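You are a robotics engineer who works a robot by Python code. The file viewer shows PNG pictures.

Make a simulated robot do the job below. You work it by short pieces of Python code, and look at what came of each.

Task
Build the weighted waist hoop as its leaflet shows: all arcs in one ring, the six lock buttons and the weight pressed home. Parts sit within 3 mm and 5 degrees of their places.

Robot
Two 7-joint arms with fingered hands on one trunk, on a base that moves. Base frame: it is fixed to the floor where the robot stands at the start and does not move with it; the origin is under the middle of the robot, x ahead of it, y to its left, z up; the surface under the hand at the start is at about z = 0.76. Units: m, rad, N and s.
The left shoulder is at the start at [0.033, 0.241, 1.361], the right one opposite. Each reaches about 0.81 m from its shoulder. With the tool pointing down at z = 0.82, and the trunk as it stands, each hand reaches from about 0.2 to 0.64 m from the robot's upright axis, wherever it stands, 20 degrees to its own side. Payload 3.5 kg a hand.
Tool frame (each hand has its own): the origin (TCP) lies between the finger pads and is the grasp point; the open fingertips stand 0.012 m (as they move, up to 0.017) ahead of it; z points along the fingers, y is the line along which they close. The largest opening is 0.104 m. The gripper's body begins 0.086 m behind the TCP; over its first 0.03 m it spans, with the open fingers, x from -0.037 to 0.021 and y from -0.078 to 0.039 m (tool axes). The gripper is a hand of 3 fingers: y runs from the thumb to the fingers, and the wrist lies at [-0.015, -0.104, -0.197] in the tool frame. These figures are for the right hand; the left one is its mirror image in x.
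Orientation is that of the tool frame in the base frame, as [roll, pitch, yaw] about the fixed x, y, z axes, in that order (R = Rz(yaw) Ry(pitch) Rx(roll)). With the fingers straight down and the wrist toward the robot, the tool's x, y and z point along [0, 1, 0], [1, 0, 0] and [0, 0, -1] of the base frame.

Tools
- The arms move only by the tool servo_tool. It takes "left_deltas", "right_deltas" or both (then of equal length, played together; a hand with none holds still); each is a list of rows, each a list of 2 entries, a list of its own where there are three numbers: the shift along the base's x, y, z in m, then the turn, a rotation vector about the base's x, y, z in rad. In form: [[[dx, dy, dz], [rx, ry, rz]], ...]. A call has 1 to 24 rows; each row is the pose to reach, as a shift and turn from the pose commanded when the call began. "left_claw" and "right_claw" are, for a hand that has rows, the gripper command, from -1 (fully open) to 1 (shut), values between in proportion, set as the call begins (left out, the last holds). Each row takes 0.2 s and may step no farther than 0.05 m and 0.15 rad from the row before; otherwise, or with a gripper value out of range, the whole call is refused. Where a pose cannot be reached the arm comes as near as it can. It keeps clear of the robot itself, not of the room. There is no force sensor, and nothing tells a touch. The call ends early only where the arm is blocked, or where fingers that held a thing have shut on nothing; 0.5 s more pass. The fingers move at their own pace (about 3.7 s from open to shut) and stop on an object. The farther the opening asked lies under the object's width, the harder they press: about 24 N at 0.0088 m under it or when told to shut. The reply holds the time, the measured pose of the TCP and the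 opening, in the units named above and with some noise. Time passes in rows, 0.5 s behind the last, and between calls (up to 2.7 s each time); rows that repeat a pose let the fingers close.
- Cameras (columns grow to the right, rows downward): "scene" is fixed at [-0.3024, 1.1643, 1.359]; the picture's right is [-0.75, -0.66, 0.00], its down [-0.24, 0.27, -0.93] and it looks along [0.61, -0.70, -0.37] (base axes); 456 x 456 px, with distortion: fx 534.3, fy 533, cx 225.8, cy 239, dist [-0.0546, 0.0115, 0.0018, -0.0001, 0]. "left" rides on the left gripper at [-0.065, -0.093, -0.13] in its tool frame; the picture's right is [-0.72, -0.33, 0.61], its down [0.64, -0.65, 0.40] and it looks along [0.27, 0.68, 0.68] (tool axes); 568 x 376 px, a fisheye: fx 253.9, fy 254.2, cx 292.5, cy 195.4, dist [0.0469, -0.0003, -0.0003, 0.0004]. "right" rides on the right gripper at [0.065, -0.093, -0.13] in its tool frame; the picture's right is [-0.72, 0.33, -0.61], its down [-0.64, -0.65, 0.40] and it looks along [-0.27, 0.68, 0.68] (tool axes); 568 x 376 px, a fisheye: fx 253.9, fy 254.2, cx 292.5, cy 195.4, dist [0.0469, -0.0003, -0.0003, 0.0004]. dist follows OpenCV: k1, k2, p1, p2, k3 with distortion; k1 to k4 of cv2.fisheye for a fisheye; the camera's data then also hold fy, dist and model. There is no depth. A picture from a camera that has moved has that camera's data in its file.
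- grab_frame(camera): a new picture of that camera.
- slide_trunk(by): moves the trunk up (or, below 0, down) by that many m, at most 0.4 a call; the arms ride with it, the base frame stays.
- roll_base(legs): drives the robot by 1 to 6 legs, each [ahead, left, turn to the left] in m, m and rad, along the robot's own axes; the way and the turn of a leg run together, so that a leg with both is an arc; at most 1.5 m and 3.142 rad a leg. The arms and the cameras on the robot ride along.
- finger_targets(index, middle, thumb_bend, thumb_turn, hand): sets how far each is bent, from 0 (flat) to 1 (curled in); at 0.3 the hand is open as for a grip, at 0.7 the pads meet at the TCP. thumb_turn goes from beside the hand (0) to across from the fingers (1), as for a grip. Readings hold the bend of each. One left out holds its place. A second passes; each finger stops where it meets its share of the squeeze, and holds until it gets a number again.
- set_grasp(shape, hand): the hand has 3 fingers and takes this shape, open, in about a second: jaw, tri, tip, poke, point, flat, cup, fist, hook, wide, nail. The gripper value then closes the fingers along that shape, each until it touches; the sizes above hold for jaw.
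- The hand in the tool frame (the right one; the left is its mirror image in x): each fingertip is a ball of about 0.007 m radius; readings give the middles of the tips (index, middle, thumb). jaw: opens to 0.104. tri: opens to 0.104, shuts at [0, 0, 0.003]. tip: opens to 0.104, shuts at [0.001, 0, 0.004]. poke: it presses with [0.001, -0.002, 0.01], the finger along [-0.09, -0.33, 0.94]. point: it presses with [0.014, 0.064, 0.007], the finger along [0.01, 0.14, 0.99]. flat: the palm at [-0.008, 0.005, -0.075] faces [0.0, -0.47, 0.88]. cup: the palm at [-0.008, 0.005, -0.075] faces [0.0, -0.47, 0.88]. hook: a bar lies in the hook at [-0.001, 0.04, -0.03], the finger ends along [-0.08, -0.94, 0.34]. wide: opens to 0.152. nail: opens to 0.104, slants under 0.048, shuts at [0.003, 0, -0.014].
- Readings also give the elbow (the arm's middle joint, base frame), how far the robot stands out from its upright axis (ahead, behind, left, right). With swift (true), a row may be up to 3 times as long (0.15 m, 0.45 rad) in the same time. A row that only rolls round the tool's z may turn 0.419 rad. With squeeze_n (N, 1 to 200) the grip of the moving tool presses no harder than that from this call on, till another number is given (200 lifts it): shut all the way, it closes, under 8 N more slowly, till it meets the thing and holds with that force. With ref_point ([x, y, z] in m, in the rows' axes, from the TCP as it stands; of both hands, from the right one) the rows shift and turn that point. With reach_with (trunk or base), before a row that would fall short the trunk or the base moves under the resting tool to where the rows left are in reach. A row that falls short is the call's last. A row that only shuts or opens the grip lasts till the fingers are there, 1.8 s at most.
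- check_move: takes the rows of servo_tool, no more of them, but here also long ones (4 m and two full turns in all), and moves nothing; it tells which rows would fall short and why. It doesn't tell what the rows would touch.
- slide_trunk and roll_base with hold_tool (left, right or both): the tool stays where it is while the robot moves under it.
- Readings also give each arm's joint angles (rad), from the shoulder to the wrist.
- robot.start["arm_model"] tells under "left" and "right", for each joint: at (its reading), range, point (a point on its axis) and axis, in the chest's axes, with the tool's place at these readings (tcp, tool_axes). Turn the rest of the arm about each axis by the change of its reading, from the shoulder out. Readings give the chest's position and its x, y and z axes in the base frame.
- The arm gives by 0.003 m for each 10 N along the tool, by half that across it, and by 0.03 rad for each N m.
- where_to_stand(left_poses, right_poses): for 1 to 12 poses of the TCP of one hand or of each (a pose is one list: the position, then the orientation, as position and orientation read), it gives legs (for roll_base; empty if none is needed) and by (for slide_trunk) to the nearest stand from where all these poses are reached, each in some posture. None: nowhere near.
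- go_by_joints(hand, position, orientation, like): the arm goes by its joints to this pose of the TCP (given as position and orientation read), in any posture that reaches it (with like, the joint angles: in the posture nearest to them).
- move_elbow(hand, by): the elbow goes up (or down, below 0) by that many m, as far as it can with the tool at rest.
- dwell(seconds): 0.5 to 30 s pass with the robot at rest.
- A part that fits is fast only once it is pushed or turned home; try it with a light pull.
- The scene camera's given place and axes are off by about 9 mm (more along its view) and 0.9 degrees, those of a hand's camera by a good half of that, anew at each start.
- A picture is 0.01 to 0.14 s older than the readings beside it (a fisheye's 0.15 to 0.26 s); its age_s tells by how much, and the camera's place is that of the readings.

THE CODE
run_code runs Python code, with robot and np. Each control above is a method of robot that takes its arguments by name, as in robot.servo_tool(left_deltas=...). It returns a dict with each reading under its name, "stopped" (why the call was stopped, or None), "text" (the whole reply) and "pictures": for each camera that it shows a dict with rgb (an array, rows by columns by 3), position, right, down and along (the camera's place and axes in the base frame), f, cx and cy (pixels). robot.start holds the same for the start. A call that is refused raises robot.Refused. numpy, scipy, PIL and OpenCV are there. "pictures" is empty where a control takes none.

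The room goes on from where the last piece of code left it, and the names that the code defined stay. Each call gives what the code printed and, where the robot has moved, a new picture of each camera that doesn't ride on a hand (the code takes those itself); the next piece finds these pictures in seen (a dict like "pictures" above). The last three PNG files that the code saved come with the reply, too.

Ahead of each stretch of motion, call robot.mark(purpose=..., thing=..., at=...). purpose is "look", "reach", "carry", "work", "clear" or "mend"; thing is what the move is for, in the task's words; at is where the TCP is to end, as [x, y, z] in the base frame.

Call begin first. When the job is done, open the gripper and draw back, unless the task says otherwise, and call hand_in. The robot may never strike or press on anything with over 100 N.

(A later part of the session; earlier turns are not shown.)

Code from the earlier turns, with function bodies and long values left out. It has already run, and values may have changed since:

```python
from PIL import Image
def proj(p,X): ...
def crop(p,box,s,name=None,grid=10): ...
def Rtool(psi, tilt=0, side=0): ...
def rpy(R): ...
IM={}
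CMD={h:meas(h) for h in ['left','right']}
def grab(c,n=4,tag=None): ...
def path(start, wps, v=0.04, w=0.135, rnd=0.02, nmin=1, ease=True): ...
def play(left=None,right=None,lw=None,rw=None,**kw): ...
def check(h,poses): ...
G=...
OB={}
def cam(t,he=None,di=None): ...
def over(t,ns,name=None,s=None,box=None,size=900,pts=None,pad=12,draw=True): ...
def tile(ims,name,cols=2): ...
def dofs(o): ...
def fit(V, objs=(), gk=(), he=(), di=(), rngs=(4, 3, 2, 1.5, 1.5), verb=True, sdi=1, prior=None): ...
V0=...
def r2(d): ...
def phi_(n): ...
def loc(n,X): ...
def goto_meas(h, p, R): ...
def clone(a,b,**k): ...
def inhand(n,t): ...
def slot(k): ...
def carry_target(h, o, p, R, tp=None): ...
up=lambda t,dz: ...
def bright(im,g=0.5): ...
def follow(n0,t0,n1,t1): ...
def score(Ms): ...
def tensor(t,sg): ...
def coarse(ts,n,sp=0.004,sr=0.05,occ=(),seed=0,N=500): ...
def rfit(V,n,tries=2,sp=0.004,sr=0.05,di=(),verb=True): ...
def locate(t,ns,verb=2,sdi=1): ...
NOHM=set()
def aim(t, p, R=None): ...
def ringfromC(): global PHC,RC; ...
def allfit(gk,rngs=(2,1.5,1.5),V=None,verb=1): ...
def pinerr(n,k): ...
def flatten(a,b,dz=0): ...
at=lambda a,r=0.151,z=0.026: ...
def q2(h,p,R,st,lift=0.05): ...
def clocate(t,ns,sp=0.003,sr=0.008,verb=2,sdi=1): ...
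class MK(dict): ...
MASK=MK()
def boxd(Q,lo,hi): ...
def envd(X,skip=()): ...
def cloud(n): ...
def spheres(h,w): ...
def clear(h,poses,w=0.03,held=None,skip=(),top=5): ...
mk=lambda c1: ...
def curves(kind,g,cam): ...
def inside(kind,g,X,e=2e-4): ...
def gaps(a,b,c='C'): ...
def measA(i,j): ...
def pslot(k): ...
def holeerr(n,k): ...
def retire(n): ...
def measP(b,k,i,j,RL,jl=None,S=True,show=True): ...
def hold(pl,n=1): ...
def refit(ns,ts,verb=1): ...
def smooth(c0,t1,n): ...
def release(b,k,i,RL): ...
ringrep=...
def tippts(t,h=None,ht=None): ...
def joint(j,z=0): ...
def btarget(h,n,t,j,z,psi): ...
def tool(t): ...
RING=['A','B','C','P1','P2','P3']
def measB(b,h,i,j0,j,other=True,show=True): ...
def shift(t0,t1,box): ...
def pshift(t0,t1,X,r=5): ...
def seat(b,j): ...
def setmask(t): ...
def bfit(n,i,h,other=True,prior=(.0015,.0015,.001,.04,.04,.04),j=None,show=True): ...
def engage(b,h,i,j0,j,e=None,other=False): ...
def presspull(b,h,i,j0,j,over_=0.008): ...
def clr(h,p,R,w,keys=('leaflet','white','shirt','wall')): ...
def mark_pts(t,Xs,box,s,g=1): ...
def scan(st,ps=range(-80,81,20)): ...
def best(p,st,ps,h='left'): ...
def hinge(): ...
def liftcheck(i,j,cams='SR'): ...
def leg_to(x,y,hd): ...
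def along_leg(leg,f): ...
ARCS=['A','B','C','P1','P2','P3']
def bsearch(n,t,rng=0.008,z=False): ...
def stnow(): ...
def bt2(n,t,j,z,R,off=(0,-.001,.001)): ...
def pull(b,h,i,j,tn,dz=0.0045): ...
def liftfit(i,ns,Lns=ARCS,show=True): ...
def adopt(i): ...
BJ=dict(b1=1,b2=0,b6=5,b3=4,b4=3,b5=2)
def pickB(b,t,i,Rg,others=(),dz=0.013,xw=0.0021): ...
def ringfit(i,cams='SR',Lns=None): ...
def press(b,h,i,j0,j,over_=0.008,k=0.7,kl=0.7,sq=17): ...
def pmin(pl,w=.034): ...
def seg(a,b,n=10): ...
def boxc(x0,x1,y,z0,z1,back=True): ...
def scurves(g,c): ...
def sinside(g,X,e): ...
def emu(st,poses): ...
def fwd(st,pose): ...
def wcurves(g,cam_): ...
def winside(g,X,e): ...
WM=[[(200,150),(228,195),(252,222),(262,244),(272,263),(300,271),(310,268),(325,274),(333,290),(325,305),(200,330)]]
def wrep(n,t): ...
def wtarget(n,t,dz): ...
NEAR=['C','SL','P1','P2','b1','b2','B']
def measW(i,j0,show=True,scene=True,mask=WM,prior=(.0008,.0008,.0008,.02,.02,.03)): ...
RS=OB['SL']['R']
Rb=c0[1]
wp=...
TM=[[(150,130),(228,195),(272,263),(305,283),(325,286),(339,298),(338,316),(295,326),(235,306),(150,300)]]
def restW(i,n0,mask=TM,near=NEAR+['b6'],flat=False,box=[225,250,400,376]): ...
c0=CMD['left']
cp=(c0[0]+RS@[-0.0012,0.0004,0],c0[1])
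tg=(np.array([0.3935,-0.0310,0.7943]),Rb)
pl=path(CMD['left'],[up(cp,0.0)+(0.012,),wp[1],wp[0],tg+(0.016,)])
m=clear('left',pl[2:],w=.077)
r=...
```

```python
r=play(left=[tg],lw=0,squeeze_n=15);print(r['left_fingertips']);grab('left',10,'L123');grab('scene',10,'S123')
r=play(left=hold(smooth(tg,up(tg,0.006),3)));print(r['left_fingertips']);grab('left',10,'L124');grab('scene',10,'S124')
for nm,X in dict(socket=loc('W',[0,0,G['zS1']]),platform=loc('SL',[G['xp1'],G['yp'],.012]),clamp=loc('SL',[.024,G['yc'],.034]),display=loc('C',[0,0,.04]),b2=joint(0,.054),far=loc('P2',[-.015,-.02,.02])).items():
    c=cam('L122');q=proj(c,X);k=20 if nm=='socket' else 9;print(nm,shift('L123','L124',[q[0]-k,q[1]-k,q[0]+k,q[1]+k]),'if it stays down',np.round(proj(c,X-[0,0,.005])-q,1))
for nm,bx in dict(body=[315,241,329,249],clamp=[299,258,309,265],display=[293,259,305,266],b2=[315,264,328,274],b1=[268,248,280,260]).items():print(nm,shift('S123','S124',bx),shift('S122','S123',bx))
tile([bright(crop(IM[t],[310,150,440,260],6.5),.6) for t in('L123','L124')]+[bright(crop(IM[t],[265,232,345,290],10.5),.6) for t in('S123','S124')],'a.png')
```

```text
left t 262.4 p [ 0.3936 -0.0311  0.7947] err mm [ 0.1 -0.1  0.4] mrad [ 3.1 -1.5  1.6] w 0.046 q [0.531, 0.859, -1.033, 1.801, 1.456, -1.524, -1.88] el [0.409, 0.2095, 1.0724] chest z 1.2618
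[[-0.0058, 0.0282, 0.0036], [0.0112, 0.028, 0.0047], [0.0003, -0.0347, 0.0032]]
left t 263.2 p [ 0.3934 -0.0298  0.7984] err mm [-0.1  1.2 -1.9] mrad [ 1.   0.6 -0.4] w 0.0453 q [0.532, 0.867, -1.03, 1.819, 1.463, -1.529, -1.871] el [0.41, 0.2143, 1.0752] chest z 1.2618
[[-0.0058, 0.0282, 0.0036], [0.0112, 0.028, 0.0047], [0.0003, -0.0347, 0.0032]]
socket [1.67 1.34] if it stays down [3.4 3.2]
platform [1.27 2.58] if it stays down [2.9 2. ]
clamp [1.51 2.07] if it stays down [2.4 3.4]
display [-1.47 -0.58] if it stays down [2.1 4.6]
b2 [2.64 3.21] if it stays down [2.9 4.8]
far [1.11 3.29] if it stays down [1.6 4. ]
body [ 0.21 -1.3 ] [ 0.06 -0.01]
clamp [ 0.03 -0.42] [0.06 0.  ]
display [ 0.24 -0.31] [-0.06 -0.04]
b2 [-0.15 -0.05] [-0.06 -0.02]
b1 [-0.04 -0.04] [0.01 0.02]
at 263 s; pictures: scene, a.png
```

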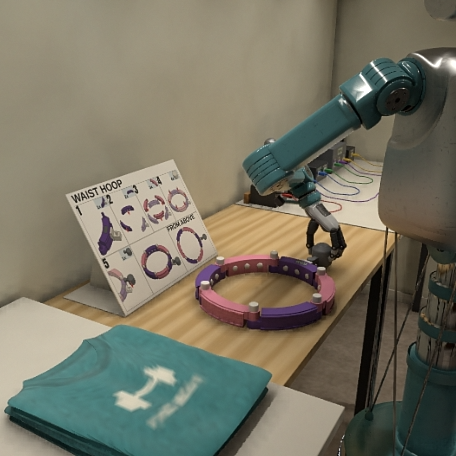

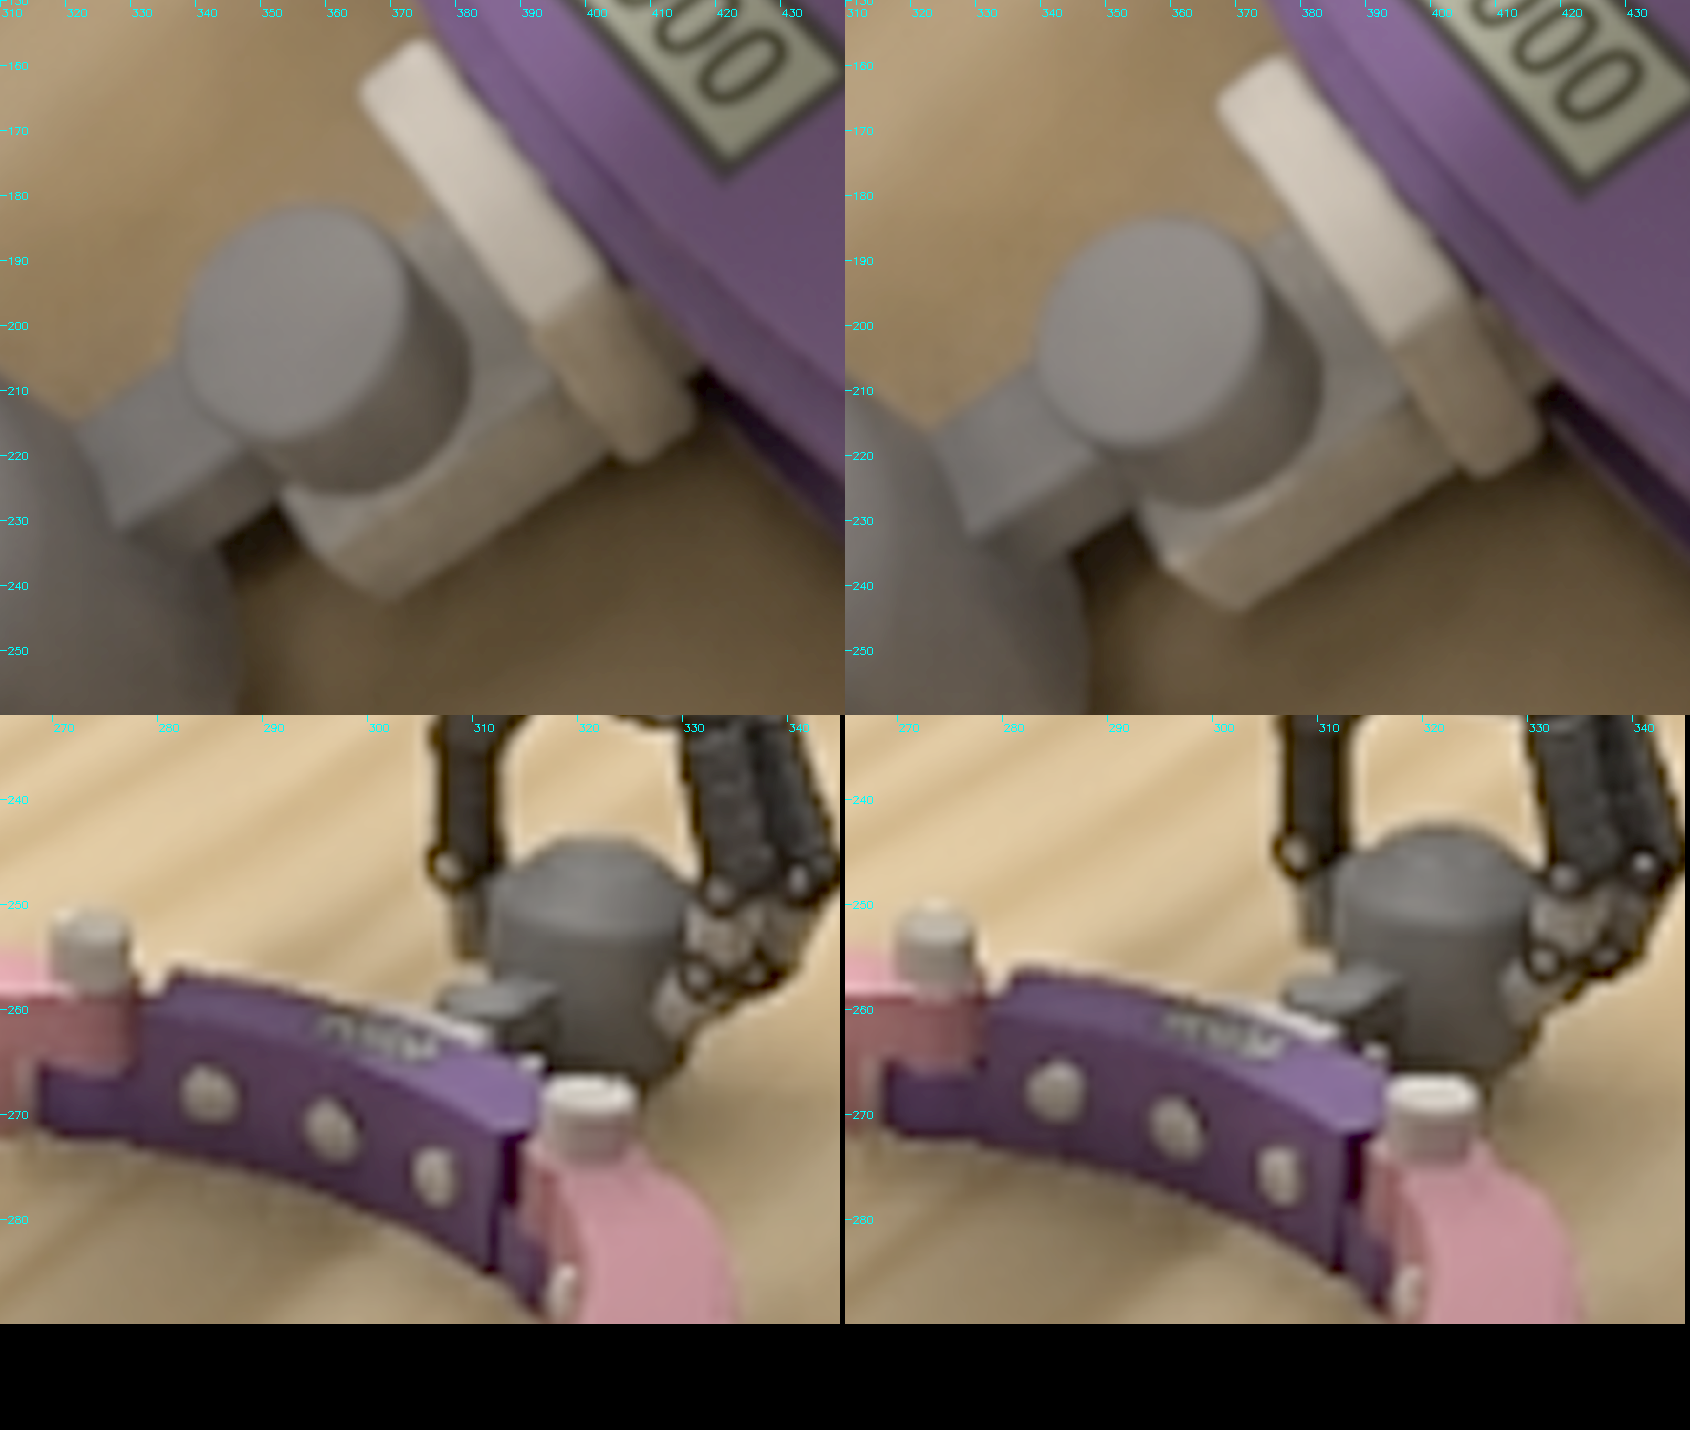

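```python
tr=(np.array([0.375,-0.02,0.955]),Rtool(-185))
robot.mark(purpose='clear',thing='weight',at=tr[0].tolist())
r=play(left=smooth(CMD['left'],tg,2),squeeze_n=8);r=play(left=[tg],lw=0.08)
pl=path(tg,[up(tg,0.06)+(0.025,),tr]);m=clear('left',pl,w=.08);r=check('left',pl)
if 'every row is in reach' in r['text'] and m>0.004:
    r=play(left=hold(pl),lw=0.09);grab('left',12,'L125');grab('scene',12,'S125')
    clocate('L125',RING,verb=0,sdi=2);ringfit(125,'SL');ringrep();clone('C','SL',kind='slider')
    Image.fromarray(IM['L125']['rgb']).resize((1136,752),Image.LANCZOS).save('b.png');over('S125',RING+['W'],'c.png',draw=False);over('L125',RING+['W','SL'],'a.png')
```

```text
left t 264.1 p [ 0.3928 -0.031   0.7942] err mm [-0.7  0.  -0.1] mrad [3.  0.7 1.6] w 0.0465 q [0.529, 0.859, -1.033, 1.801, 1.456, -1.522, -1.88] el [0.4079, 0.2097, 1.0733] chest z 1.2618
left t 265.5 p [ 0.3928 -0.0311  0.7944] err mm [-0.7 -0.1  0.1] mrad [3.  0.7 1.6] w 0.0814 q [0.531, 0.859, -1.033, 1.801, 1.456, -1.524, -1.88] el [0.4079, 0.2097, 1.0733] chest z 1.2618
clearance [('W', (0.011, 1, 2)), ('C', (0.045, 0, 2)), ('P1', (0.09, 0, 10)), ('P2', (0.092, 0, 3)), ('b1', (0.092, 0, 10))]
every row is in reach
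left fingertips at the last pose, as now bent (base frame): [[0.329, -0.009, 0.951], [0.327, -0.026, 0.951], [0.422, -0.023, 0.952]]
left t 267.4 p [ 0.374  -0.0182  0.9556] err mm [-1.   1.8  0.6] mrad [ 0.7 -3.7  2.1] w 0.0914 q [0.707, 1.014, -0.885, 2.248, 1.761, -1.766, -1.599] el [0.4337, 0.2356, 1.1271] chest z 1.2618
S125/P2:72,0.26
A [0.5374 0.2845 0.7576] [ 0.    0.   27.37]
B [0.2757 0.2952 0.7576] [  0.     0.   148.41]
C [0.3993 0.0644 0.7576] [  0.     0.   -92.26]
P1 [0.5317 0.1345 0.7576] [  0.     0.   -32.09]
P2 [0.2712 0.1442 0.7576] [   0.      0.   -152.05]
P3 [0.4089 0.3654 0.7576] [ 0.    0.   87.57]
b1 [0.4754 0.0819 0.7978] [0. 0. 0.]
b2 [0.3251 0.0873 0.7978] [0. 0. 0.]
b6 [0.2536 0.2203 0.7978] [0. 0. 0.]
b3 [0.332  0.3489 0.7978] [0. 0. 0.]
b4 [0.4833 0.3422 0.7978] [0. 0. 0.]
b5 [0.5538 0.2107 0.7978] [0. 0. 0.]
hinge angles [np.float64(0.2), np.float64(-0.5), np.float64(0.2), np.float64(0.8), np.float64(-0.5), np.float64(-0.2)]
centre [0.4042 0.2148] radii [150.  151.1 150.1 150.7 152.  150.8]
P1 [[-0.8, -0.23], [-1.19, 0.01]] mid [-1.  -0.1] 0.17
A [[-1.71, -0.72], [-0.86, -0.28]] mid [-1.2 -0.6] -0.37
P3 [[-2.39, -0.39], [-2.37, 0.04]] mid [-2.3 -0.2] -0.16
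B [[-2.71, 0.43], [-1.21, -0.51]] mid [-2.1 -0.2] 0.67
P2 [[-0.98, -0.74], [-0.48, -0.47]] mid [-0.7 -0.7] 0.22
at 267 s; pictures: scene, b.png, c.png, a.png
```

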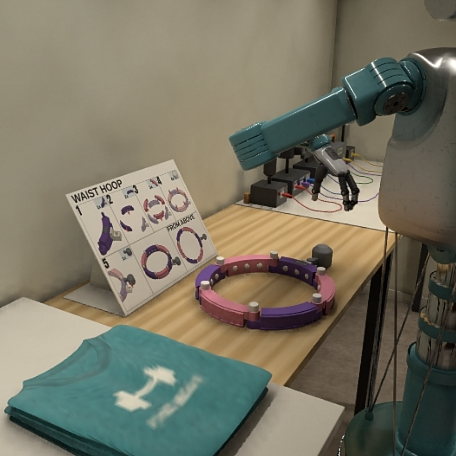

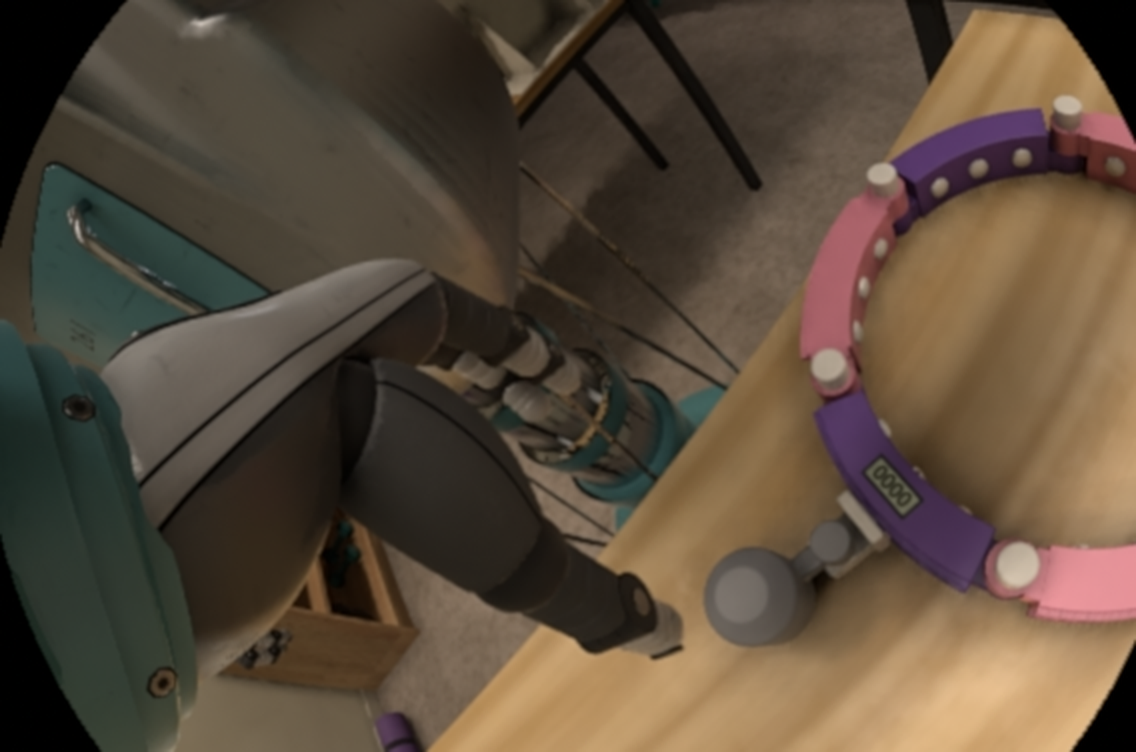

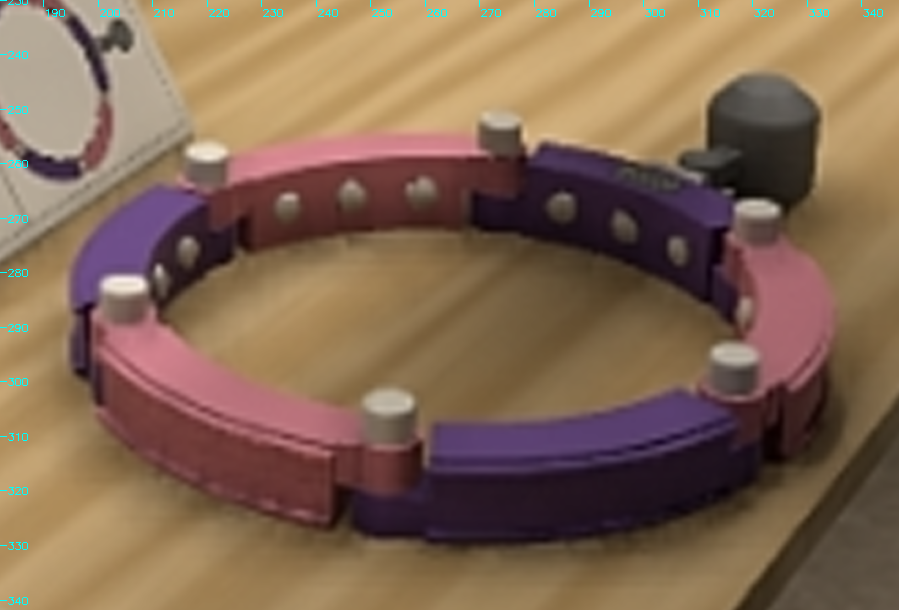

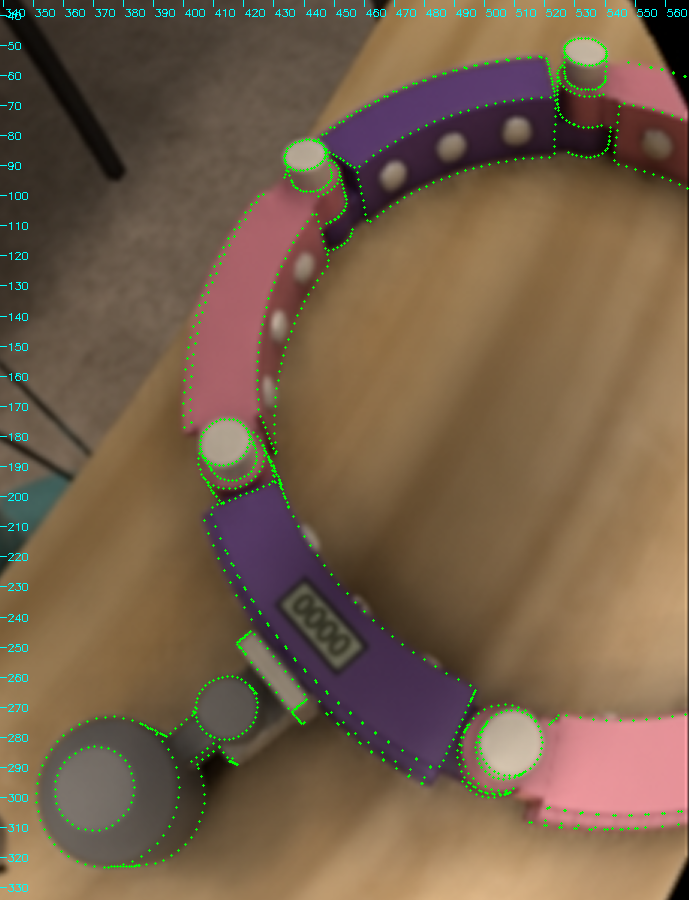

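```python
bs=[]
for b,j in BJ.items(): OB[b+'_f']=dict(kind='button',p=joint(j,.0402),R=np.eye(3),flat=False);bs.append(b+'_f')
clone('W','W_f',flat=False)
V={'S125':ARCS+bs+['W_f'],'L125':['B','C','P1','P2','SL','W_f']+[b+'_f' for b in('b1','b2','b3','b6')],'R112':['A','P1','P3','b4_f','b5_f','b3_f']}
fit(V,bs+['W_f'],rngs=(2,1.5,1.5),verb=0,prior=(.001,.001,.003,.02,.02,.05))
for b,j in BJ.items():print(b,np.round((OB[b+'_f']['p']-joint(j,.0402))*1e3,1))
R=OB['SL']['R'];print('weight',np.round(R.T@(loc('W_f',[0,0,G['zS0']])-loc('SL',[G['xs'],0,G['zS0']]))*1e3,1),np.round(np.degrees(rpy(R.T@OB['W_f']['R'])),1))
s0=sorted([t for t in IM if t[0]=='S' and t[1:].isdigit()],key=lambda t:int(t[1:]))[0]
print(s0,'leaflet',shift(s0,'S125',[70,175,150,240]),'shirts',shift(s0,'S125',[100,360,200,430]))
```

```text
b1 [ 0.   0.3 -0.1]
b2 [ 0.2 -0.2  0. ]
b6 [-0.1 -0.1 -0.1]
b3 [-0.3  0.1 -0. ]
b4 [-0.5  0.1 -0.3]
b5 [ 0.   1.  -0.1]
weight [ 0.5 -0.2 -0.1] [ 0.2 -0.5  1. ]
S0 leaflet [-0.  0.] shirts [ 0.02 -0.02]
at 267 s; pictures: none, as the robot has not moved
```

Request:
hand_in()

```text
Handed in.
```

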